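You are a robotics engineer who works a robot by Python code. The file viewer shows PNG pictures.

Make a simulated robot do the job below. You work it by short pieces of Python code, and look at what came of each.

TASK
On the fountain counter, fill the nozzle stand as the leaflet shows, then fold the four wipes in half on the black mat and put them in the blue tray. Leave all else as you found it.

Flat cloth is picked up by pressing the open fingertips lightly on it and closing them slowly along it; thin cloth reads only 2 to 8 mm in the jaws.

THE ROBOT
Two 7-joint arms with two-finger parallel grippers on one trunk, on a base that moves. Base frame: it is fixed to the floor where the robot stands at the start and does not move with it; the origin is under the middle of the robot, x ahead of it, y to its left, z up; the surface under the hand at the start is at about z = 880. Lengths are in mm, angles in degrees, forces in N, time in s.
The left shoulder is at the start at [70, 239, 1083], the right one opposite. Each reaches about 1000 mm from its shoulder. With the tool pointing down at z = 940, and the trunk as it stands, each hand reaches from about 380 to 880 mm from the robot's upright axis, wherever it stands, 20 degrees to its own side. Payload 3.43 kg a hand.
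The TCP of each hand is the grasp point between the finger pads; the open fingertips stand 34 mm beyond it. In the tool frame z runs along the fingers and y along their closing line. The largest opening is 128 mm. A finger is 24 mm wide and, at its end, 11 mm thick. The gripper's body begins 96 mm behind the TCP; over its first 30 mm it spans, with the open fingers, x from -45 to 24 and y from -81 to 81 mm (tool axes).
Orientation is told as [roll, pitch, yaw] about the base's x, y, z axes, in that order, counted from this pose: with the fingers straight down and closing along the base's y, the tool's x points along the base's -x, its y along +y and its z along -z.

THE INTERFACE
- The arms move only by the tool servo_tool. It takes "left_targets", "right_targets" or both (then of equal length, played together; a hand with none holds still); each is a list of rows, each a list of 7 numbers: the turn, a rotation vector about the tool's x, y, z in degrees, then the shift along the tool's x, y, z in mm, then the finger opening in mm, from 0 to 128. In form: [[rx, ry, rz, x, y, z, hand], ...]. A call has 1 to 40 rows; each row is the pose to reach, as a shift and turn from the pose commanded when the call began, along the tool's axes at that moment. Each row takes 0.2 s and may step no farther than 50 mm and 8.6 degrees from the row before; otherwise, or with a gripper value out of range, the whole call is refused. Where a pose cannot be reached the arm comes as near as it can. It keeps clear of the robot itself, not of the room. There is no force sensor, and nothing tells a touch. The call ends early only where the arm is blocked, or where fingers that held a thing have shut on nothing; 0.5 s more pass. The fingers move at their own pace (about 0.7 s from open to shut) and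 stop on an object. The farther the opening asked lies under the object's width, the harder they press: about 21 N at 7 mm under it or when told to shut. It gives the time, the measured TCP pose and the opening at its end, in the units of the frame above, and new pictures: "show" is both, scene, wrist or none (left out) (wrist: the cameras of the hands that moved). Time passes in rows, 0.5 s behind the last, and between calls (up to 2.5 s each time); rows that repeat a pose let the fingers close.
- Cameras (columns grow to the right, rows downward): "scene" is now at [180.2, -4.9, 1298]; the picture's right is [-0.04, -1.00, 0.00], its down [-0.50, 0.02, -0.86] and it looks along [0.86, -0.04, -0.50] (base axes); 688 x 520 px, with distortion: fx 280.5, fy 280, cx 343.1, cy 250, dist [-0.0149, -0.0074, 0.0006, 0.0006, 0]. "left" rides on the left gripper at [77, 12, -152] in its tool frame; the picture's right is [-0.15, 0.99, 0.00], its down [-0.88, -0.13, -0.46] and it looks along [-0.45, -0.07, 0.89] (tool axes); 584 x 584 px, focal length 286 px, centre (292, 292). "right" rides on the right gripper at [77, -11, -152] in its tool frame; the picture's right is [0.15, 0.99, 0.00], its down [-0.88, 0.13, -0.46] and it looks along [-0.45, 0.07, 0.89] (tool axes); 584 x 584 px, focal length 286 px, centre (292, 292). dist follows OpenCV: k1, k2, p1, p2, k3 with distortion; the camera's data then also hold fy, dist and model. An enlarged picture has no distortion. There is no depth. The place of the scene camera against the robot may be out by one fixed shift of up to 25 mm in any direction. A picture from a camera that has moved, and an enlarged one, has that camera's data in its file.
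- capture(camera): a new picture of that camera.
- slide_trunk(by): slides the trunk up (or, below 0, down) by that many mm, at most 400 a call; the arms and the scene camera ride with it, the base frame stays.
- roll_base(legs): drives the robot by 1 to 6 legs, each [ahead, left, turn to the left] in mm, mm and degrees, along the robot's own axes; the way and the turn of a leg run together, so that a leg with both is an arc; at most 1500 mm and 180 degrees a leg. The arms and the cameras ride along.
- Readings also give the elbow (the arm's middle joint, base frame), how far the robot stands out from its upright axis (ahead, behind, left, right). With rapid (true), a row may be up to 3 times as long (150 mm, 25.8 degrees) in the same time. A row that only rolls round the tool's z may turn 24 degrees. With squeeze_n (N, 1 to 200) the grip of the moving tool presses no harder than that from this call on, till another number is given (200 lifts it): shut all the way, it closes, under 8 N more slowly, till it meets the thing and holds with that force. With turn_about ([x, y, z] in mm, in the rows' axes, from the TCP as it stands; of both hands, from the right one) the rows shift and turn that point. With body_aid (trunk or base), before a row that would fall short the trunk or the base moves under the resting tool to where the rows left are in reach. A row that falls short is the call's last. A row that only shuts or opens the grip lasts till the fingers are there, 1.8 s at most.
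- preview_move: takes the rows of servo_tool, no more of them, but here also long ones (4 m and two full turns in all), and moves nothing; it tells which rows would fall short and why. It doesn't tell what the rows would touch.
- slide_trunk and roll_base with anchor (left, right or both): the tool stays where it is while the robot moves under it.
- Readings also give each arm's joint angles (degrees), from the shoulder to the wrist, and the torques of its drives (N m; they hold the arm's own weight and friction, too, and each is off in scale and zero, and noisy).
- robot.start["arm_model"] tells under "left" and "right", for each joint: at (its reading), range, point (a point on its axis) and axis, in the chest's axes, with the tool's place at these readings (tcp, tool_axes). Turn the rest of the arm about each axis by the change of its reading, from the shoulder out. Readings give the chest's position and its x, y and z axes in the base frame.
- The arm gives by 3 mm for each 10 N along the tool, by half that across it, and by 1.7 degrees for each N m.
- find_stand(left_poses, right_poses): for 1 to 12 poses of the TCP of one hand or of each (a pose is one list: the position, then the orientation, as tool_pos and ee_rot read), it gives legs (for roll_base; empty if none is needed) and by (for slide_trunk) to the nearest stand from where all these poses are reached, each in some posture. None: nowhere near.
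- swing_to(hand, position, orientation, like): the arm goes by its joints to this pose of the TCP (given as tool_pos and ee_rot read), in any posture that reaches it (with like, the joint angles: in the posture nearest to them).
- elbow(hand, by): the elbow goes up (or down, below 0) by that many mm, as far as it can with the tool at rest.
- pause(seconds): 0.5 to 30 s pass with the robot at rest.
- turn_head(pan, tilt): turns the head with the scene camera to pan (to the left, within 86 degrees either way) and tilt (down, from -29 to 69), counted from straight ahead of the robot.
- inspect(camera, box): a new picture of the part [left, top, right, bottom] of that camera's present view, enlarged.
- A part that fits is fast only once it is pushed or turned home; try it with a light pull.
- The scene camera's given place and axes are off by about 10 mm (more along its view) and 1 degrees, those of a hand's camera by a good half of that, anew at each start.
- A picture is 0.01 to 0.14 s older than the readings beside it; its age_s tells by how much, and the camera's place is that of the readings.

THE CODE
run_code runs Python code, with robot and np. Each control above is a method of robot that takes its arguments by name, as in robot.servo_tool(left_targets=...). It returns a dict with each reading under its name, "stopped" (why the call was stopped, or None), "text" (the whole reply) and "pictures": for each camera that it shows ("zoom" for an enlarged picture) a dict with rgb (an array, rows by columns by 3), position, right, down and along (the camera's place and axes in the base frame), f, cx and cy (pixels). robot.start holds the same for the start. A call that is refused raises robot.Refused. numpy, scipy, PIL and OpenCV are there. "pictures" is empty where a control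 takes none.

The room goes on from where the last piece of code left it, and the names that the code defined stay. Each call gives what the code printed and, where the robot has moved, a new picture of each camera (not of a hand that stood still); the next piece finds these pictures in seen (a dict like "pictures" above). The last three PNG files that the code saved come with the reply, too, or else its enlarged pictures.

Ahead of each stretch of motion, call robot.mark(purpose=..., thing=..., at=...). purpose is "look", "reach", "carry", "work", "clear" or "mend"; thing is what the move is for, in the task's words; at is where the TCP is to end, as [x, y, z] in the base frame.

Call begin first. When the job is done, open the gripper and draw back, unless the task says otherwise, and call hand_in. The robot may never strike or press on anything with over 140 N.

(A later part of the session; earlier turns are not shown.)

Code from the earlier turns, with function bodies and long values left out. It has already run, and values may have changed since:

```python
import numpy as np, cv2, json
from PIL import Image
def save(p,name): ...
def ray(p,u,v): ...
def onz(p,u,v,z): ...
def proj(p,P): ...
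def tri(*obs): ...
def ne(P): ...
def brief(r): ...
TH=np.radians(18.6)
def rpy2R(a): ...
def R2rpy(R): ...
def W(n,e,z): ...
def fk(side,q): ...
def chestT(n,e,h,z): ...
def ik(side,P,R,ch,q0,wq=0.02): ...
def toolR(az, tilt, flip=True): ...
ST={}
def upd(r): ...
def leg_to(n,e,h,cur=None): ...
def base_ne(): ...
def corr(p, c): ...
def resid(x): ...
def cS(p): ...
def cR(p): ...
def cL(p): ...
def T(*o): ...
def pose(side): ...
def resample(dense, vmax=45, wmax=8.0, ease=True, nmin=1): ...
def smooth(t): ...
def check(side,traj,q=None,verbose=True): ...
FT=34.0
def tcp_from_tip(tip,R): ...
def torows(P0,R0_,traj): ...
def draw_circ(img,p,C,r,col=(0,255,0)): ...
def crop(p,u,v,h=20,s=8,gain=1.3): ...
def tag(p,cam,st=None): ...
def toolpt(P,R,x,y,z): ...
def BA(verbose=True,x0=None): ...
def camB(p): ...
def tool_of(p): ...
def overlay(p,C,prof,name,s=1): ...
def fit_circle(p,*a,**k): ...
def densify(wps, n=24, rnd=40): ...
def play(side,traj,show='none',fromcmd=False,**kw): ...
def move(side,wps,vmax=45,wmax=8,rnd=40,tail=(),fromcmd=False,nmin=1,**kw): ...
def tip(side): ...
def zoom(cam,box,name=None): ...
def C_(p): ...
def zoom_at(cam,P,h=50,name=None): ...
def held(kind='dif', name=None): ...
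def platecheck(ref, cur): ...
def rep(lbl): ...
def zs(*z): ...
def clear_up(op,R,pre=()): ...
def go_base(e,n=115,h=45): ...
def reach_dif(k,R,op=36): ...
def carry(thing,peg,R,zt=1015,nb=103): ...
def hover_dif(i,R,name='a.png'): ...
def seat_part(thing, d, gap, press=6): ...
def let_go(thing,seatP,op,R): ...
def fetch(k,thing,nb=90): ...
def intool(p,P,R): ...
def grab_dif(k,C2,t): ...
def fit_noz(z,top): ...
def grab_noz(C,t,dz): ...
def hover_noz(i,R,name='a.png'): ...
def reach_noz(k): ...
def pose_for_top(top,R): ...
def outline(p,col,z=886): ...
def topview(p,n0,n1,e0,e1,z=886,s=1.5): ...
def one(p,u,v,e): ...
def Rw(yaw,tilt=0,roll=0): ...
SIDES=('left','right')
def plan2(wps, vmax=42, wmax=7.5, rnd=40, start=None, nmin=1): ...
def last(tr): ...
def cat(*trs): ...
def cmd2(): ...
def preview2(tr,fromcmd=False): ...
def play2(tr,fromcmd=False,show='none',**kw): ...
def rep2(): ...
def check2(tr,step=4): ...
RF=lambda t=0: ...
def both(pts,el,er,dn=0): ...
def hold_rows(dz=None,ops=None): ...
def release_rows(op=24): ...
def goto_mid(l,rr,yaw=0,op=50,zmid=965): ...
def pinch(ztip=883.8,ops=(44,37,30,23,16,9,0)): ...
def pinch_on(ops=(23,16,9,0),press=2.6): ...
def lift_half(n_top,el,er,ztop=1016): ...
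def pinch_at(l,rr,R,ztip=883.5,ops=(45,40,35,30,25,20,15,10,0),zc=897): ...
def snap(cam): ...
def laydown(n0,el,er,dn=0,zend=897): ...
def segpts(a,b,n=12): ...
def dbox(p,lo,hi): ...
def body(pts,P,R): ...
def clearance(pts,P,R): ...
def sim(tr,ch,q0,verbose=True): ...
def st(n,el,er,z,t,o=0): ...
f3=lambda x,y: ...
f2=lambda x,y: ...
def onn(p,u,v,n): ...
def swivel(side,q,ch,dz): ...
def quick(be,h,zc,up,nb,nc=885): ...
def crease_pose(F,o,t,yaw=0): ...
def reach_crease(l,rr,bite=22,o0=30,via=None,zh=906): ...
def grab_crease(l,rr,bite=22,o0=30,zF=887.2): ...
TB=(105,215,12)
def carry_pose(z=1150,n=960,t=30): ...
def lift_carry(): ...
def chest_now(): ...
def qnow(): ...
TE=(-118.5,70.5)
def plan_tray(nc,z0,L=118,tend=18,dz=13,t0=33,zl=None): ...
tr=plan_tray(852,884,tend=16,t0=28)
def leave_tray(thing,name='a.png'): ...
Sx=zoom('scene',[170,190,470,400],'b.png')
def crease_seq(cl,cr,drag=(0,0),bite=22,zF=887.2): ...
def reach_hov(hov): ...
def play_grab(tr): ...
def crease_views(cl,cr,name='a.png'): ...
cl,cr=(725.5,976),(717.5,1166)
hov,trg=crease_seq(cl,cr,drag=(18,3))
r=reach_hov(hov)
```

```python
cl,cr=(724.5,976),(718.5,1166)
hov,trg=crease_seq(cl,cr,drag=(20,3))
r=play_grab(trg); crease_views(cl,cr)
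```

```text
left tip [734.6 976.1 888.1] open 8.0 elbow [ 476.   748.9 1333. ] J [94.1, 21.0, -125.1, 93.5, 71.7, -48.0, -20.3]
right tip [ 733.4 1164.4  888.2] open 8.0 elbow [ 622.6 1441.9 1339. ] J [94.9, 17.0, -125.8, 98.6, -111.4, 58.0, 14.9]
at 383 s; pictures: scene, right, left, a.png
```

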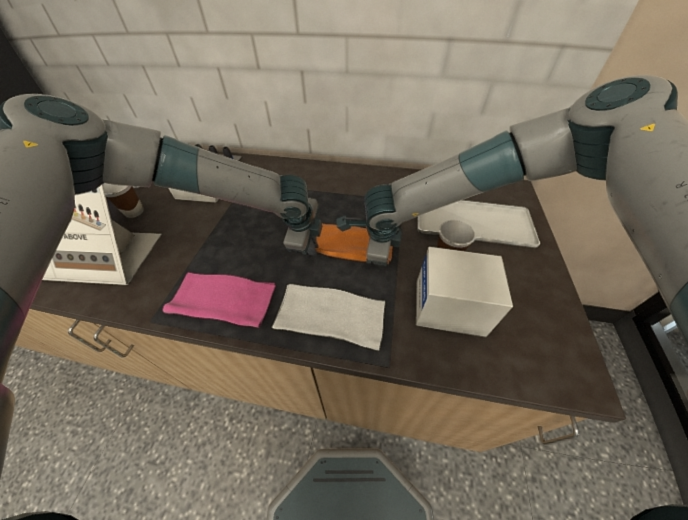

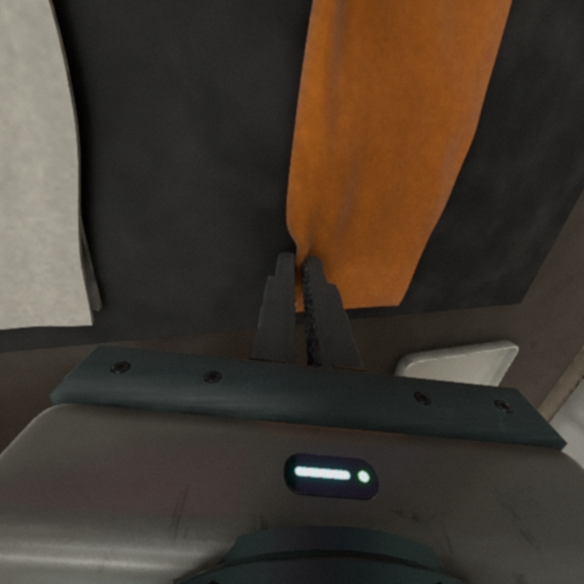

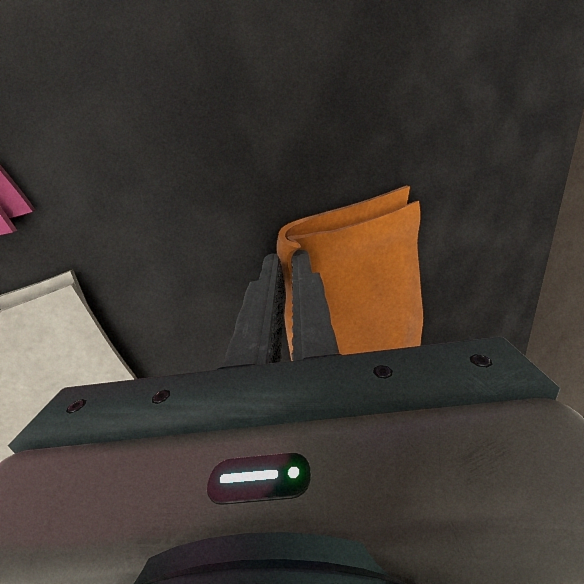

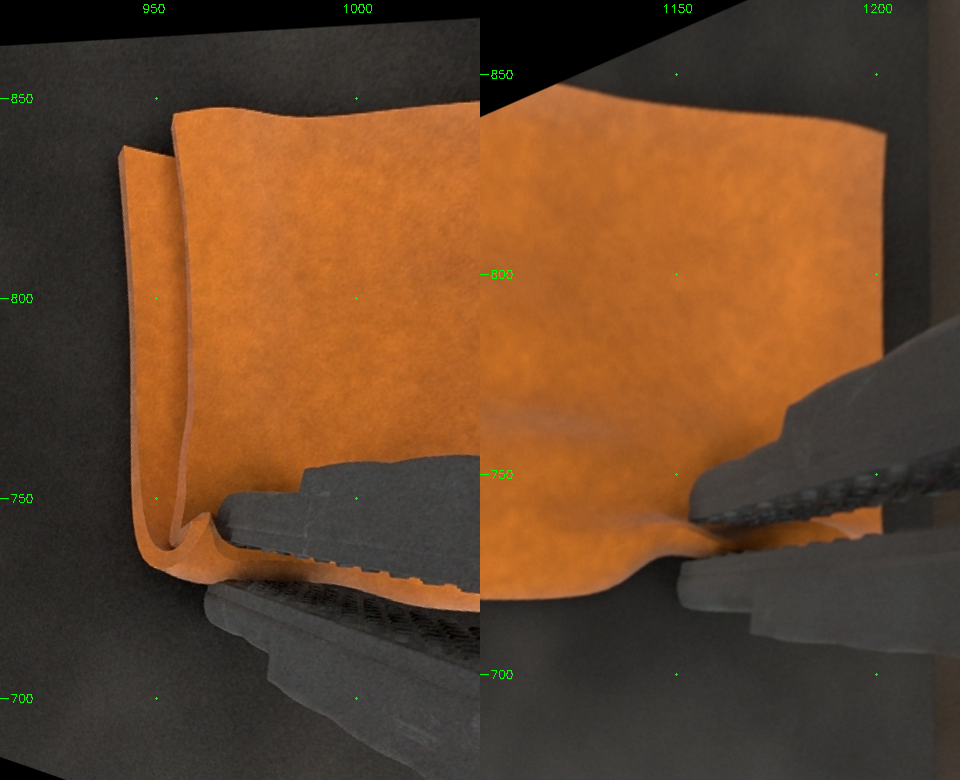

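```python
robot.mark(purpose='carry',thing='orange wipe',at=list(W(862,70,938)))
r=lift_carry(); zoom('scene',[230,60,410,240],'a.png')
assert all(3<ST[s_+'_opening']<12 for s_ in SIDES) and not r['stopped']
def to_tray(nc,z0,tend,t0,zl=None):
    print('elbows',[ST[s_+'_elbow'][2] for s_ in SIDES])
    if ST['left_elbow'][2]<1420: upd(robot.elbow(hand='left',by=float(1445-ST['left_elbow'][2])))
    if ST['right_elbow'][2]<1410: upd(robot.elbow(hand='right',by=float(1440-ST['right_elbow'][2])))
    r=upd(robot.roll_base(legs=[leg_to(98,TB[1]+5,12)])); print(base_ne(),r['stopped']); rep2()
    tr=plan_tray(nc,z0,tend=tend,t0=t0,zl=zl); print(preview2(tr)); sim(tr,chest_now(),qnow()); return tr
tr=to_tray(874,892,20,32,zl=886)
```

```text
14 every row is in reach
left tip [ 939.1  880.4 1150.3] open 6.2 elbow [ 476.2  773.3 1416. ] J [104.7, 18.2, -112.2, 57.5, 96.9, -55.7, -62.2]
right tip [ 936.4 1069.2 1151.2] open 6.5 elbow [ 599.8 1343.5 1434. ] J [107.0, 3.9, -115.1, 58.6, -91.4, 66.2, -20.7]
elbows [1416.0, 1434.0]
[103.4 226.7  11.8] None
left tip [ 958.1 -105.5 1150.8] open 6.2 elbow [ 493.6 -193.7 1445. ] J [109.6, 15.8, -124.9, 57.4, 109.2, -49.1, -64.3]
right tip [ 957.5   83.1 1151.5] open 6.5 elbow [ 624.5  361.  1434. ] J [107.0, 4.0, -115.1, 58.6, -91.4, 66.2, -20.6]
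every row is in reach
  left err 0.0 minJ4 38 end el [ 508. -210. 1335.] [  95.   17. -133.   64.  103.  -38.  -57.] {'cocoa': 65, 'cocoa2': 65, 'rimF': 46}
  right err 0.0 minJ4 40 end el [ 637.  341. 1302.] [  90.    1. -121.   61.  -96.   58.  -11.] {'rimF': 46, 'leaf': 61}
at 393 s; pictures: scene, right, left, a.png
```

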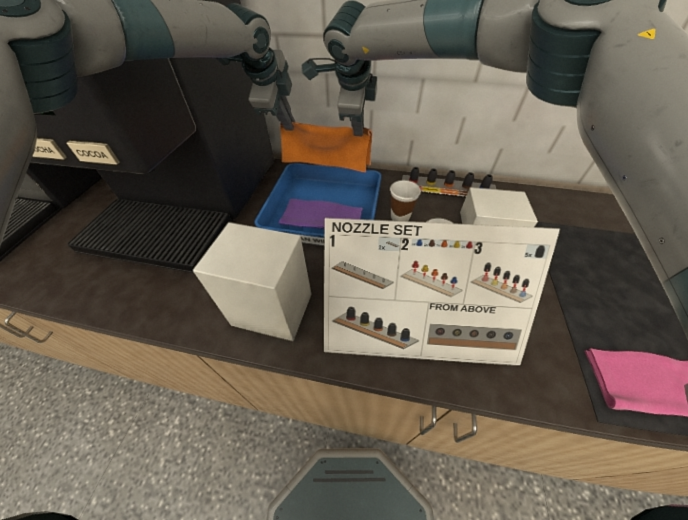

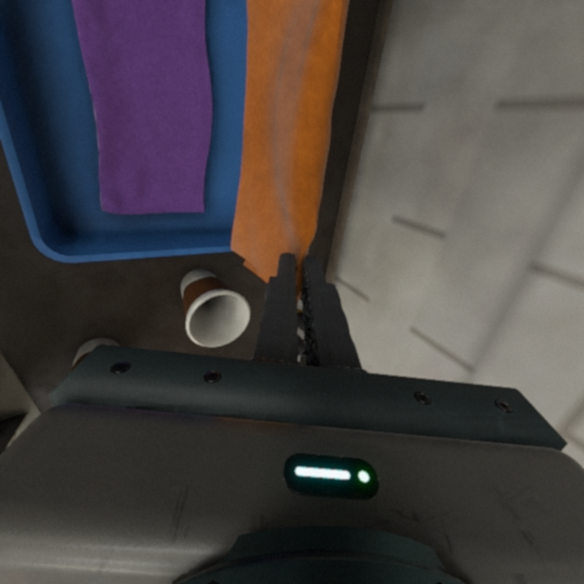

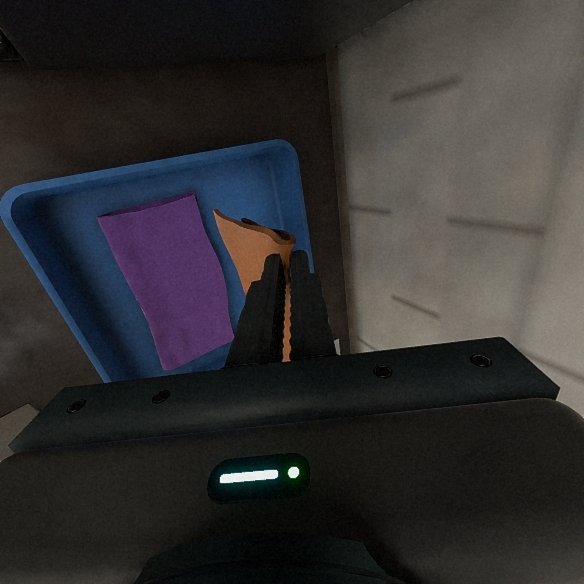

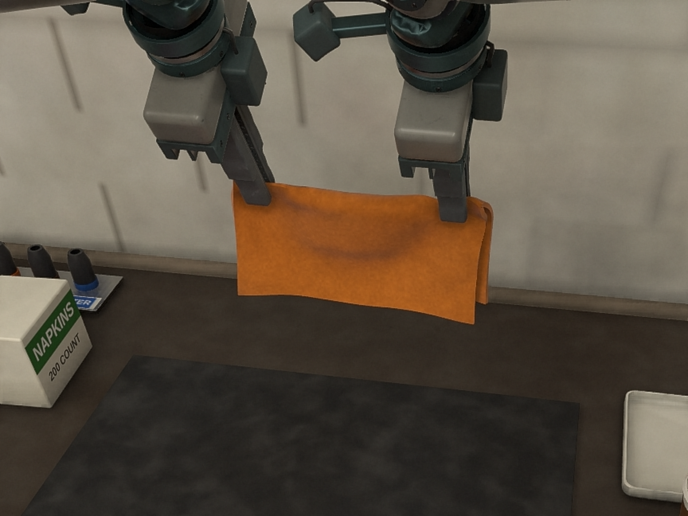

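```python
tr=plan_tray(874,894,tend=20,t0=32,zl=886)
r=play2(tr); rep2(); zoom('left',[170,110,450,390],'b.png')
leave_tray('orange wipe')
```

```text
left tip [ 874.1 -118.9  905.8] open 6.2 elbow [ 495.9 -228.8 1319. ] J [91.6, 20.4, -123.8, 64.8, 93.6, -43.6, -54.0]
right tip [874.   69.9 906.1] open 6.5 elbow [ 635.9  345.9 1307. ] J [89.7, 2.1, -120.0, 62.5, -98.2, 57.8, -9.9]
left tip [ 869.2 -119.  1044.3] open 31.0 elbow [ 483.6 -239.3 1391. ] J [101.8, 22.6, -117.3, 67.1, 101.1, -59.6, -59.3]
right tip [ 869.    69.5 1044.8] open 29.5 elbow [ 634.6  362.3 1388. ] J [100.6, 4.5, -113.6, 65.1, -86.5, 68.9, -17.1]
at 400 s; pictures: scene, right, left, b.png, a.png
```

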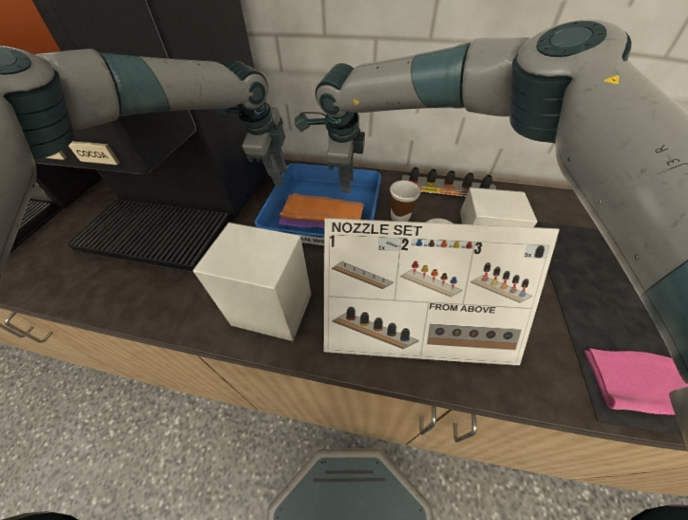

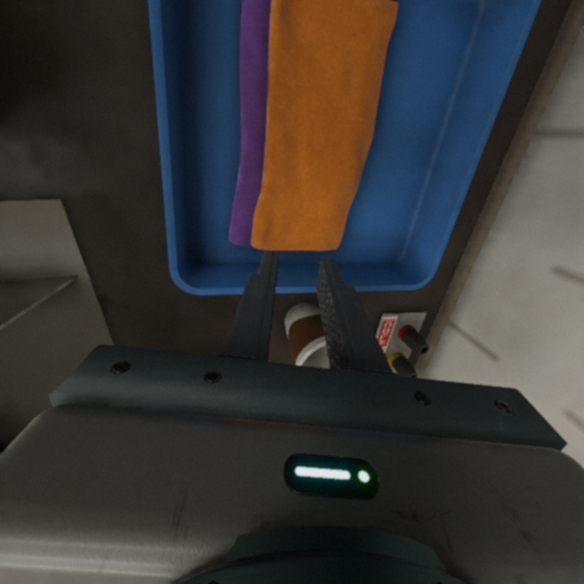

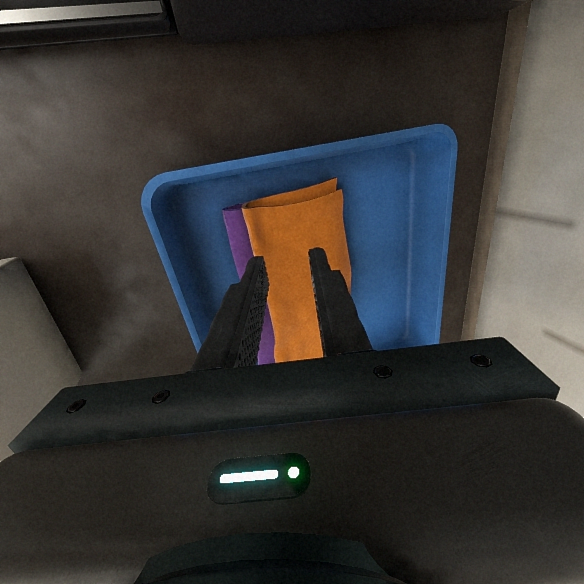

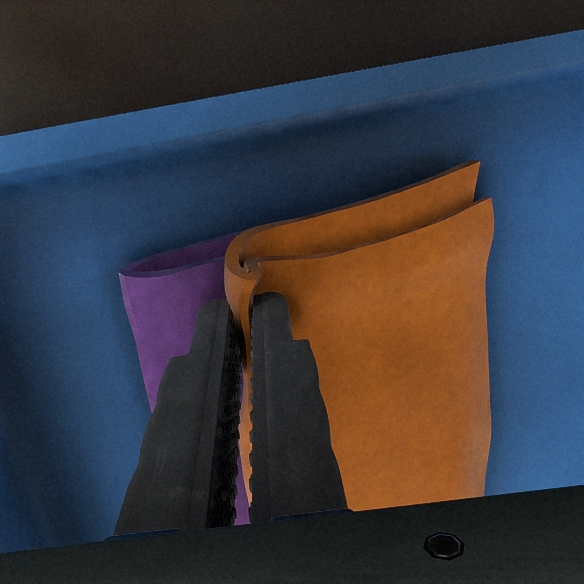

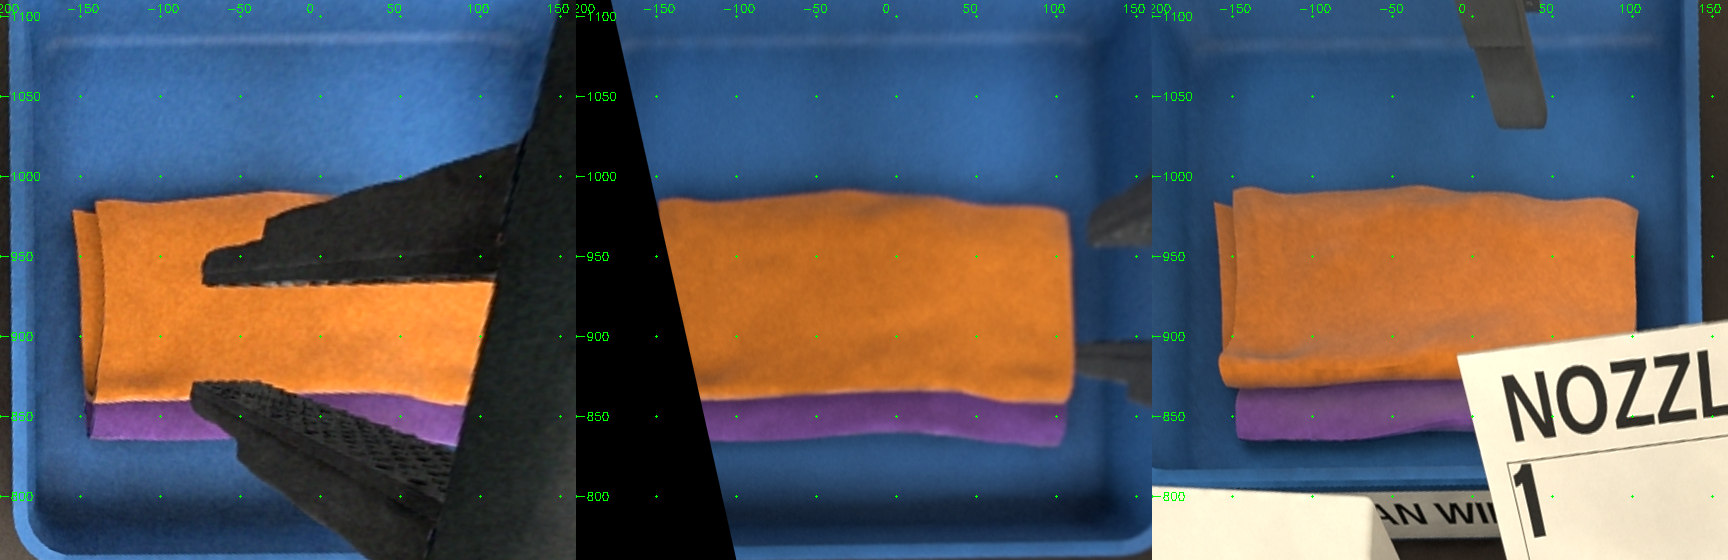

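```python
assert min(ST[s_+'_elbow'][2] for s_ in SIDES)>1330
def two_legs(a,b):
    x,y=W(a[0],a[1],0)[:2]; return [leg_to(*a),leg_to(*b,cur=[x,y,np.degrees(TH)+a[2]])]
robot.mark(purpose='reach',thing='white wipe',at=list(W(488,1165,921)))
r=upd(robot.roll_base(legs=two_legs((88,960,12),(-45,1200,12)))); print(base_ne(),r['stopped']); rep2()
Sx=zoom('scene',[200,190,440,360]); Image.fromarray(topview(Sx,430,660,620,1240,z=888,s=2)).save('c.png')
```

```text
[ -33.1 1215.6   12.7] None
left tip [ 730.2  858.8 1044.4] open 31.0 elbow [ 343.2  742.2 1391. ] J [101.9, 22.7, -117.3, 67.3, 101.1, -59.5, -59.1]
right tip [ 732.3 1047.1 1044.7] open 29.5 elbow [ 501.8 1343.2 1388. ] J [100.6, 4.5, -113.6, 65.2, -86.5, 68.9, -17.1]
at 407 s; pictures: scene, right, left, c.png
```

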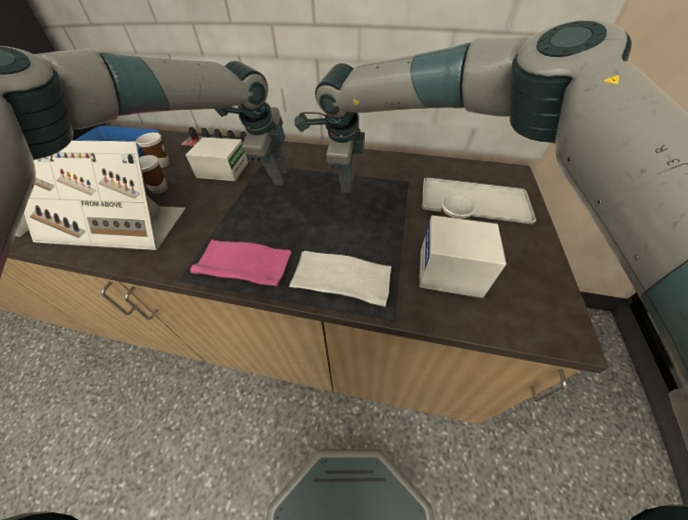

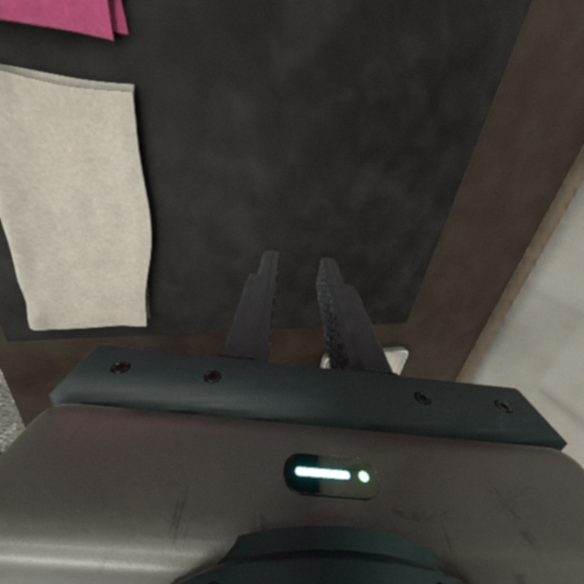

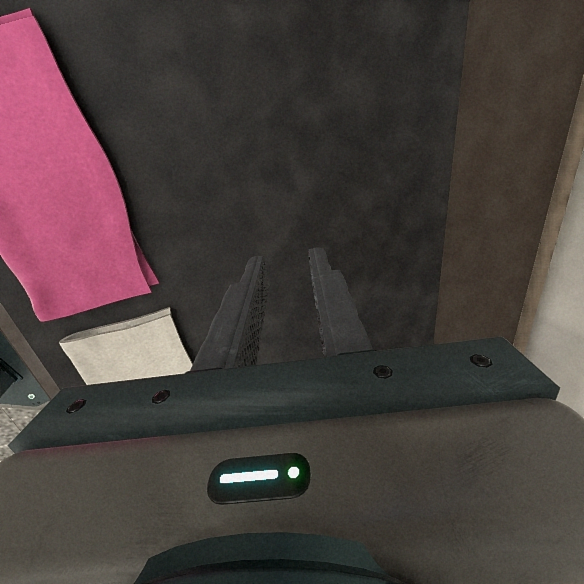

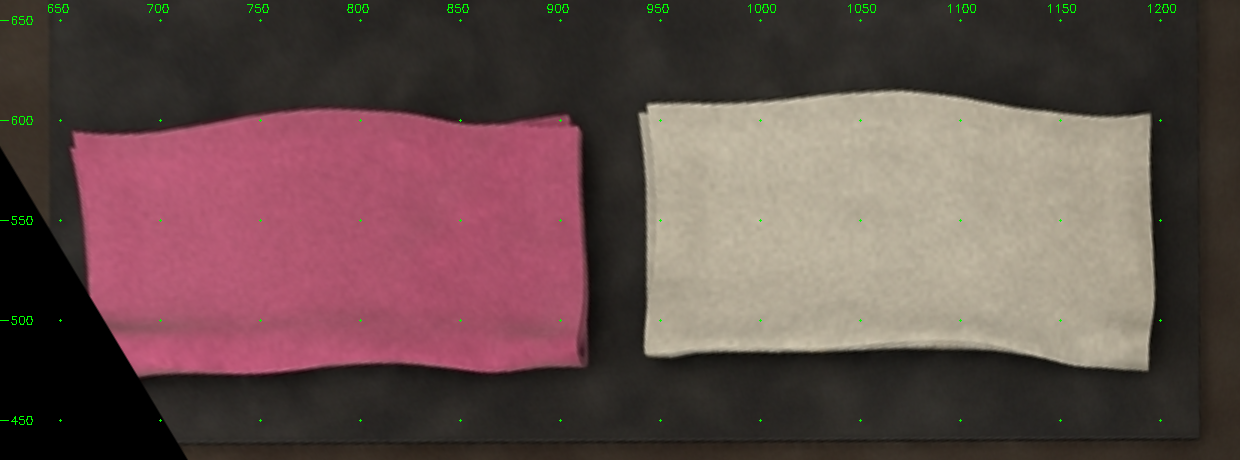

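```python
cl,cr=(484,975),(477,1164)
hov,trg=crease_seq(cl,cr,drag=(1,0))
r=reach_hov(hov); crease_views(cl,cr)
```

```text
10 every row is in reach
  left err 0.0 minJ4 70 end el [ 334.  715. 1361.] [  99.   26. -127.  113.   73.  -54.  -12.] {}
  right err 0.0 minJ4 69 end el [ 518. 1440. 1348.] [  96.   18. -123.  117. -110.   64.   29.] {}
left tip [490.8 975.1 907.5] open 31.0 elbow [ 326.5  710.2 1354. ] J [97.2, 27.4, -124.6, 113.4, 71.5, -56.2, -12.3]
right tip [ 484.1 1164.7  907.2] open 29.5 elbow [ 514.8 1439.4 1353. ] J [96.6, 17.3, -123.5, 117.0, -109.5, 63.8, 30.1]
at 409 s; pictures: scene, right, left, a.png
```

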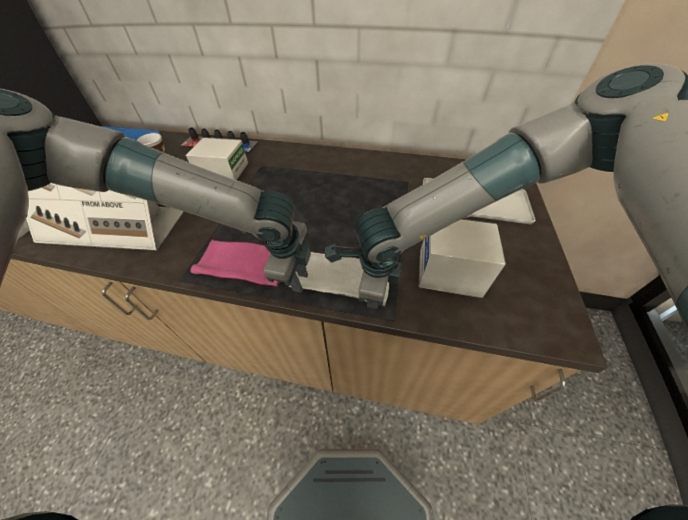

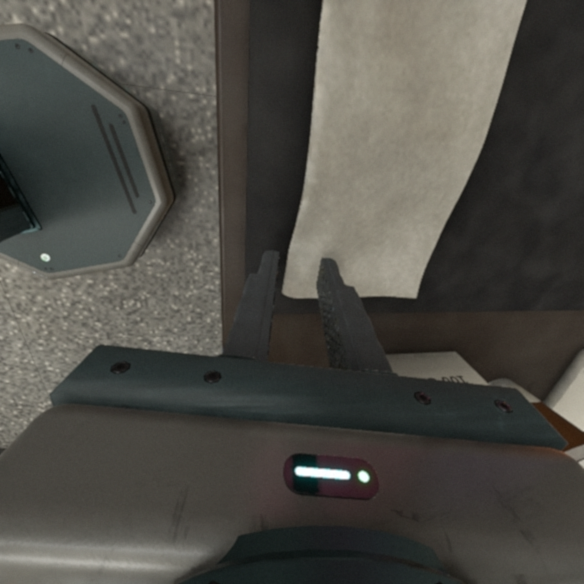

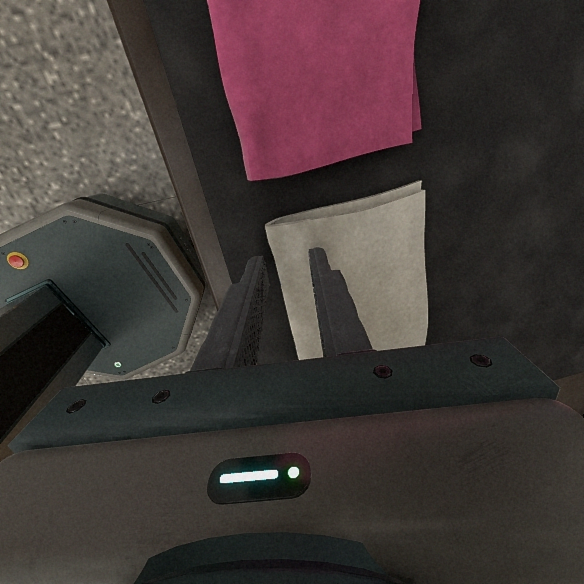

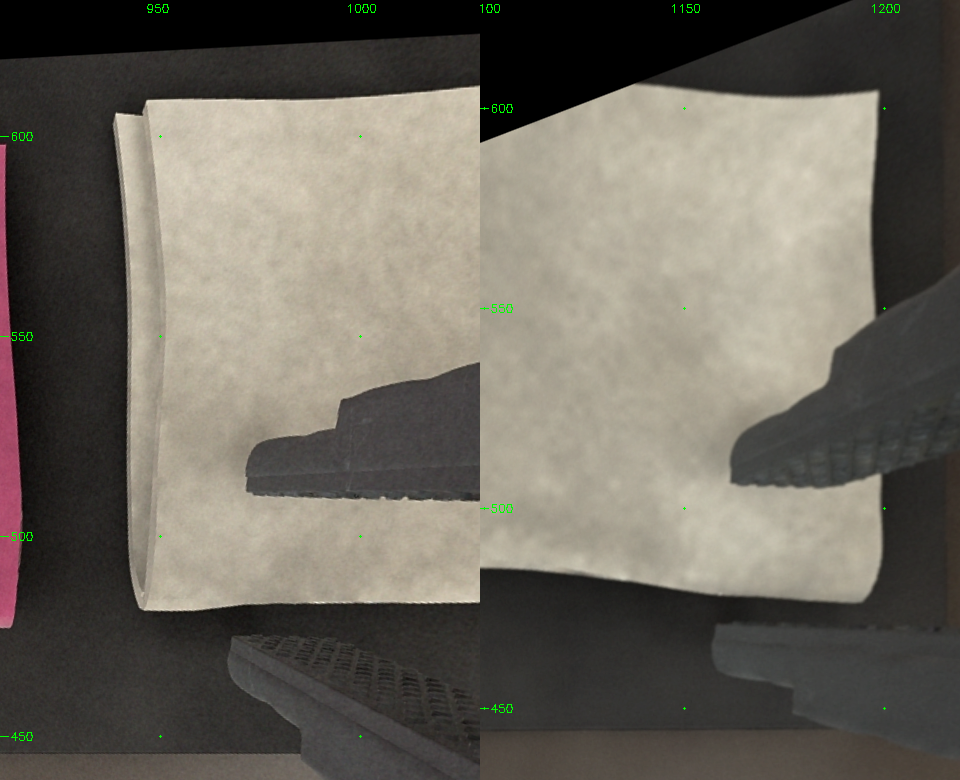

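```python
cl,cr=(483,975),(478,1164)
hov,trg=crease_seq(cl,cr,drag=(1,0))
r=play_grab(trg); crease_views(cl,cr,'b.png')
assert all(3.5<ST[s_+'_opening']<13 for s_ in SIDES)
robot.mark(purpose='carry',thing='white wipe',at=list(W(884,70,946)))
r=lift_carry(); zoom('scene',[230,60,410,240],'a.png');
```

```text
left tip [499.4 975.  887.9] open 8.0 elbow [ 322.7  702.6 1326. ] J [93.5, 28.5, -124.6, 115.9, 57.0, -56.6, -3.5]
right tip [ 493.7 1161.5  889.9] open 7.5 elbow [ 515.6 1424.9 1336. ] J [94.7, 15.2, -125.9, 118.5, -120.7, 67.0, 37.7]
16 every row is in reach
left tip [ 818.5  871.9 1149.3] open 4.8 elbow [ 356.1  772.9 1411. ] J [104.0, 18.3, -110.5, 57.2, 96.1, -57.1, -62.0]
right tip [ 819.8 1059.7 1150.6] open 4.5 elbow [ 492.6 1345.4 1431. ] J [106.5, 4.5, -113.6, 59.1, -92.3, 66.9, -21.3]
at 421 s; pictures: scene, right, left, b.png, a.png
```

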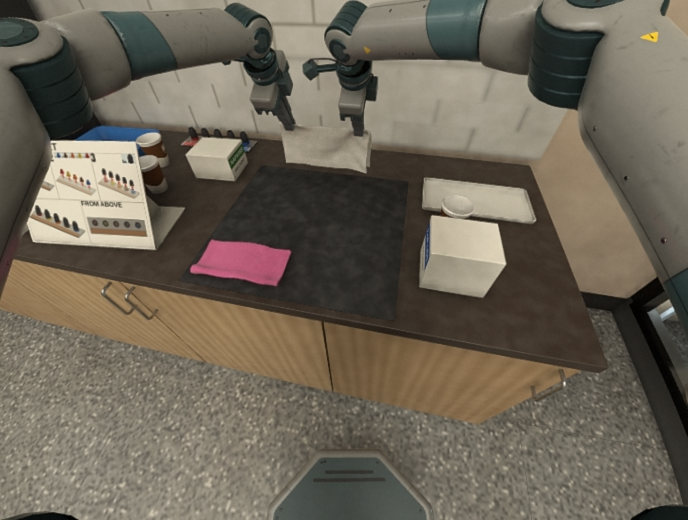

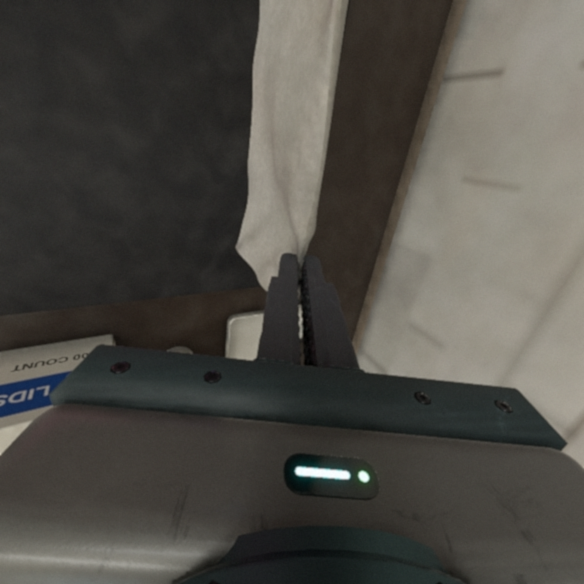

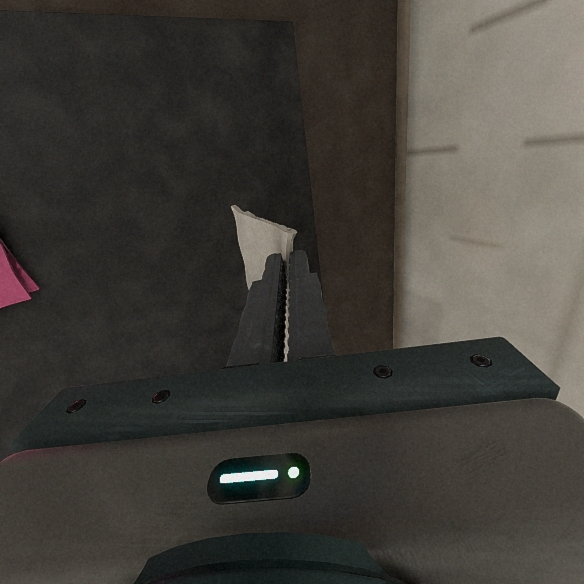

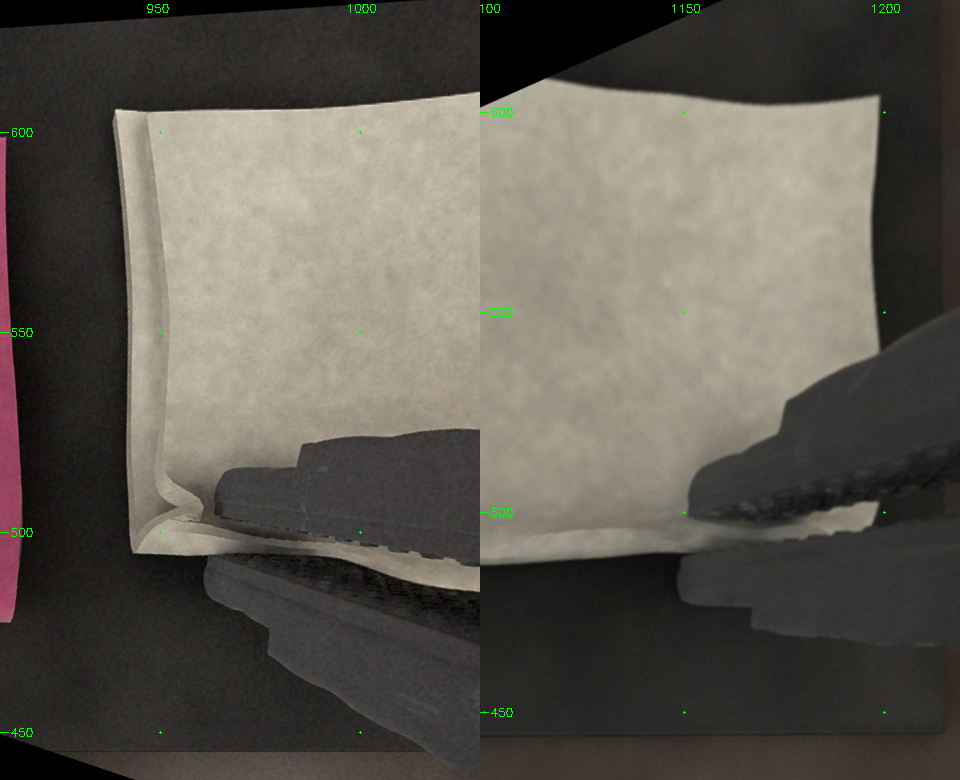

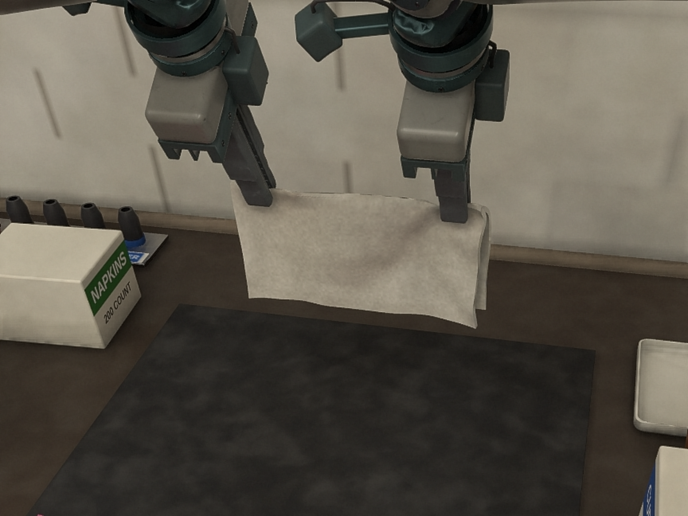

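```python
tr=to_tray(896,904,22,36,zl=888)
```

```text
elbows [1411.0, 1431.0]
[ 87.5 207.4  12.1] None
left tip [ 944.8 -131.  1149.2] open 4.8 elbow [ 481.6 -217.8 1441.1] J [108.9, 15.8, -123.2, 57.1, 107.6, -50.7, -63.6]
right tip [ 944.    56.5 1150.4] open 4.5 elbow [ 614.7  339.8 1432. ] J [106.5, 4.5, -113.7, 59.1, -92.3, 66.9, -21.2]
every row is in reach
  left err 0.0 minJ4 26 end el [ 508. -209. 1322.] [  93.   13. -129.   57.  103.  -41.  -59.] {'cocoa': 54, 'cocoa2': 54, 'rimF': 68}
  right err 0.0 minJ4 38 end el [ 631.  334. 1303.] [  90.    4. -119.   59.  -98.   57.  -14.] {'rimF': 68, 'leaf': 67}
at 428 s; pictures: scene, right, left
```

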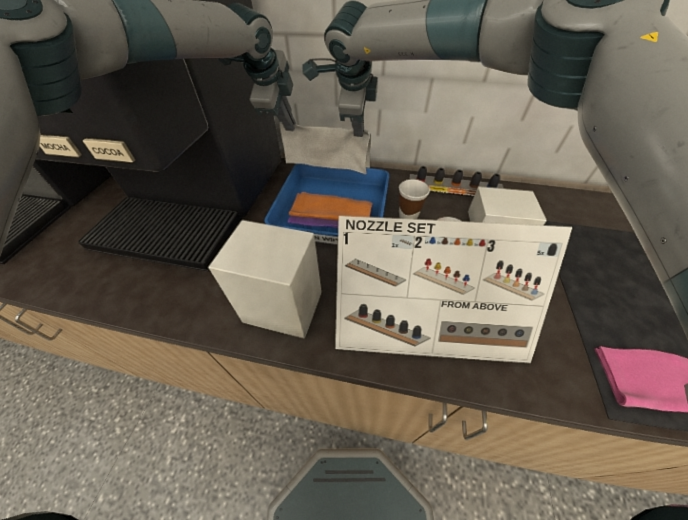

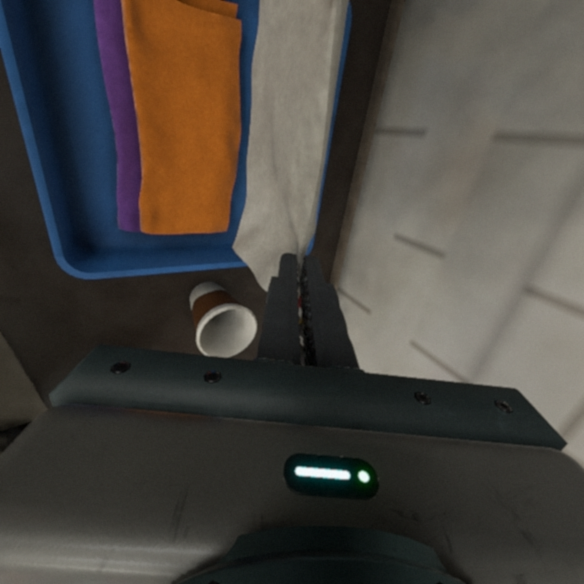

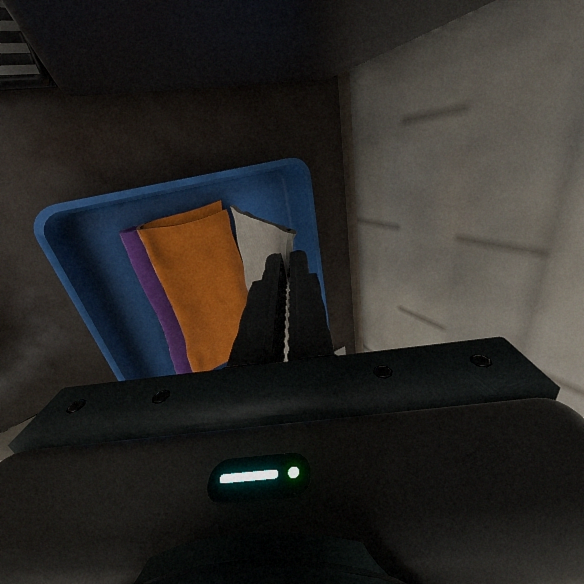

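```python
r=play2(tr); rep2(); zoom('left',[170,110,450,390],'b.png')
leave_tray('white wipe')
zoom('scene',[250,160,400,260],'c.png');
```

```text
left tip [ 895.  -117.8  917.6] open 4.8 elbow [ 499.6 -218.  1318. ] J [91.7, 15.3, -124.4, 58.6, 96.8, -43.0, -56.0]
right tip [896.3  70.9 917.2] open 4.5 elbow [ 628.6  339.2 1305. ] J [89.6, 4.7, -118.5, 60.6, -99.4, 57.6, -13.6]
left tip [ 888.7 -118.  1046. ] open 29.8 elbow [ 494.  -219.9 1386. ] J [100.9, 15.9, -118.9, 57.6, 105.9, -59.7, -63.4]
right tip [ 889.6   71.4 1045.4] open 30.5 elbow [ 628.   350.6 1379.1] J [99.3, 6.2, -112.8, 60.5, -86.1, 69.1, -23.4]
at 440 s; pictures: scene, right, left, b.png, a.png, c.png
```

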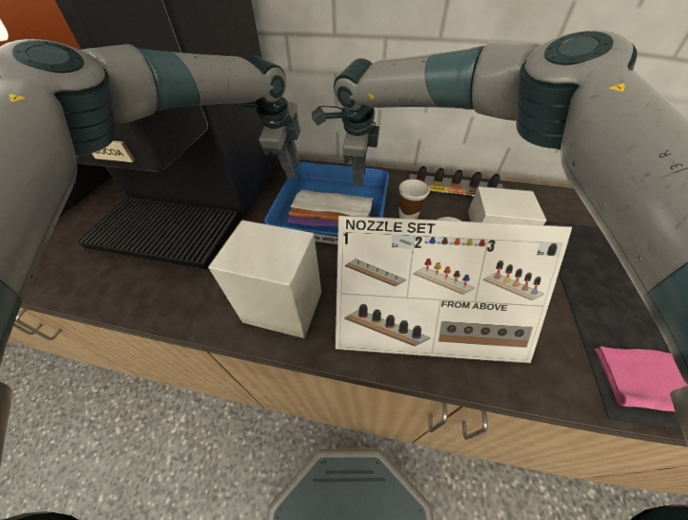

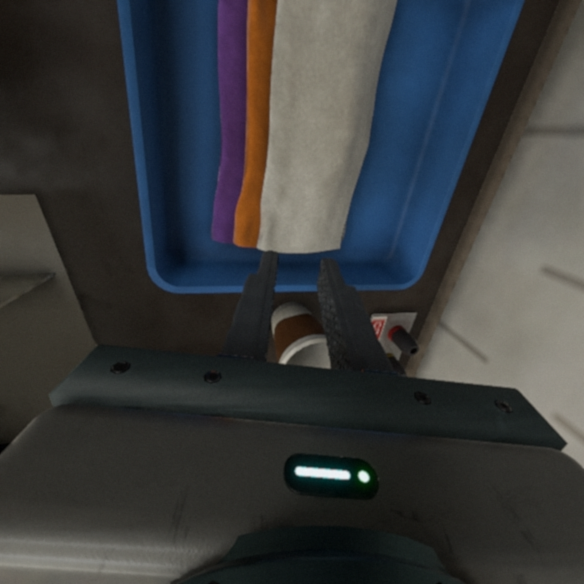

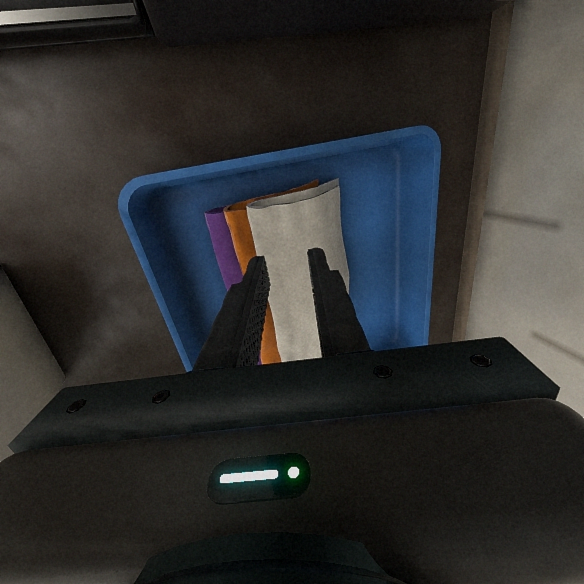

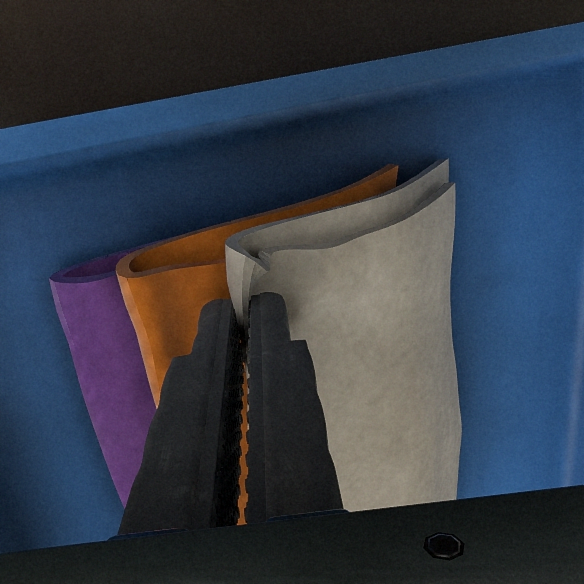

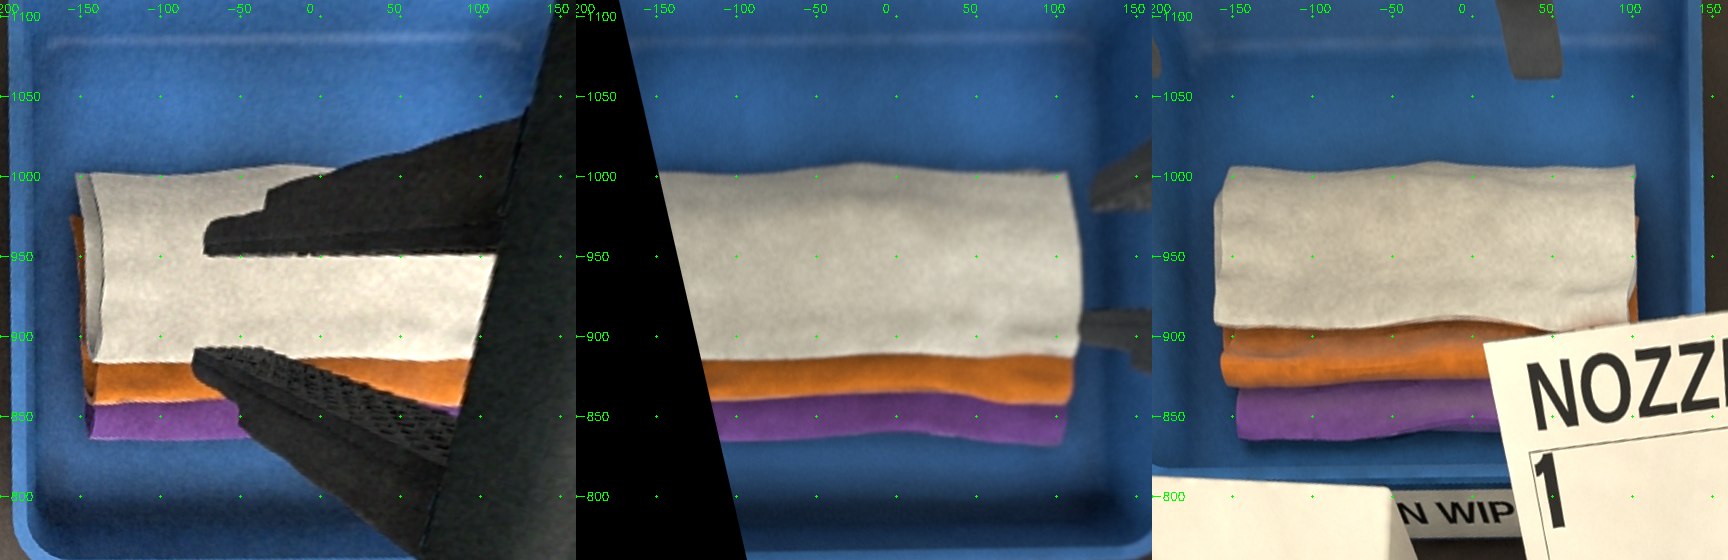

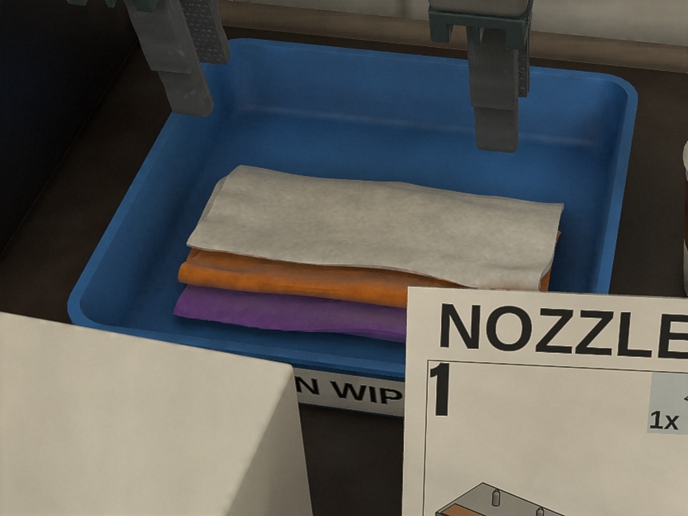

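```python
Sp=zoom('scene',[250,160,400,260]); Lq=zoom('left',[190,150,370,330]); save(Lq,'b.png')
assert min(ST[s_+'_elbow'][2] for s_ in SIDES)>1330
robot.mark(purpose='reach',thing='pink wipe',at=list(W(484,882,921)))
r=upd(robot.roll_base(legs=two_legs((70,930,12),(-35,975,12)))); print(base_ne(),r['stopped']); rep2()
Sx=zoom('scene',[190,200,400,340]); Image.fromarray(topview(Sx,430,660,620,960,z=888,s=3)).save('c.png')
```

```text
[-36.2 971.8  12.1] None
left tip [ 766.8  652.1 1046. ] open 29.8 elbow [ 372.5  548.5 1387. ] J [101.0, 16.0, -118.8, 57.6, 106.0, -60.0, -63.5]
right tip [ 767.6  841.2 1045.1] open 30.5 elbow [ 504.3 1119.3 1380. ] J [99.3, 6.2, -112.8, 60.7, -86.2, 69.0, -23.2]
at 445 s; pictures: scene, right, left, b.png, c.png
```

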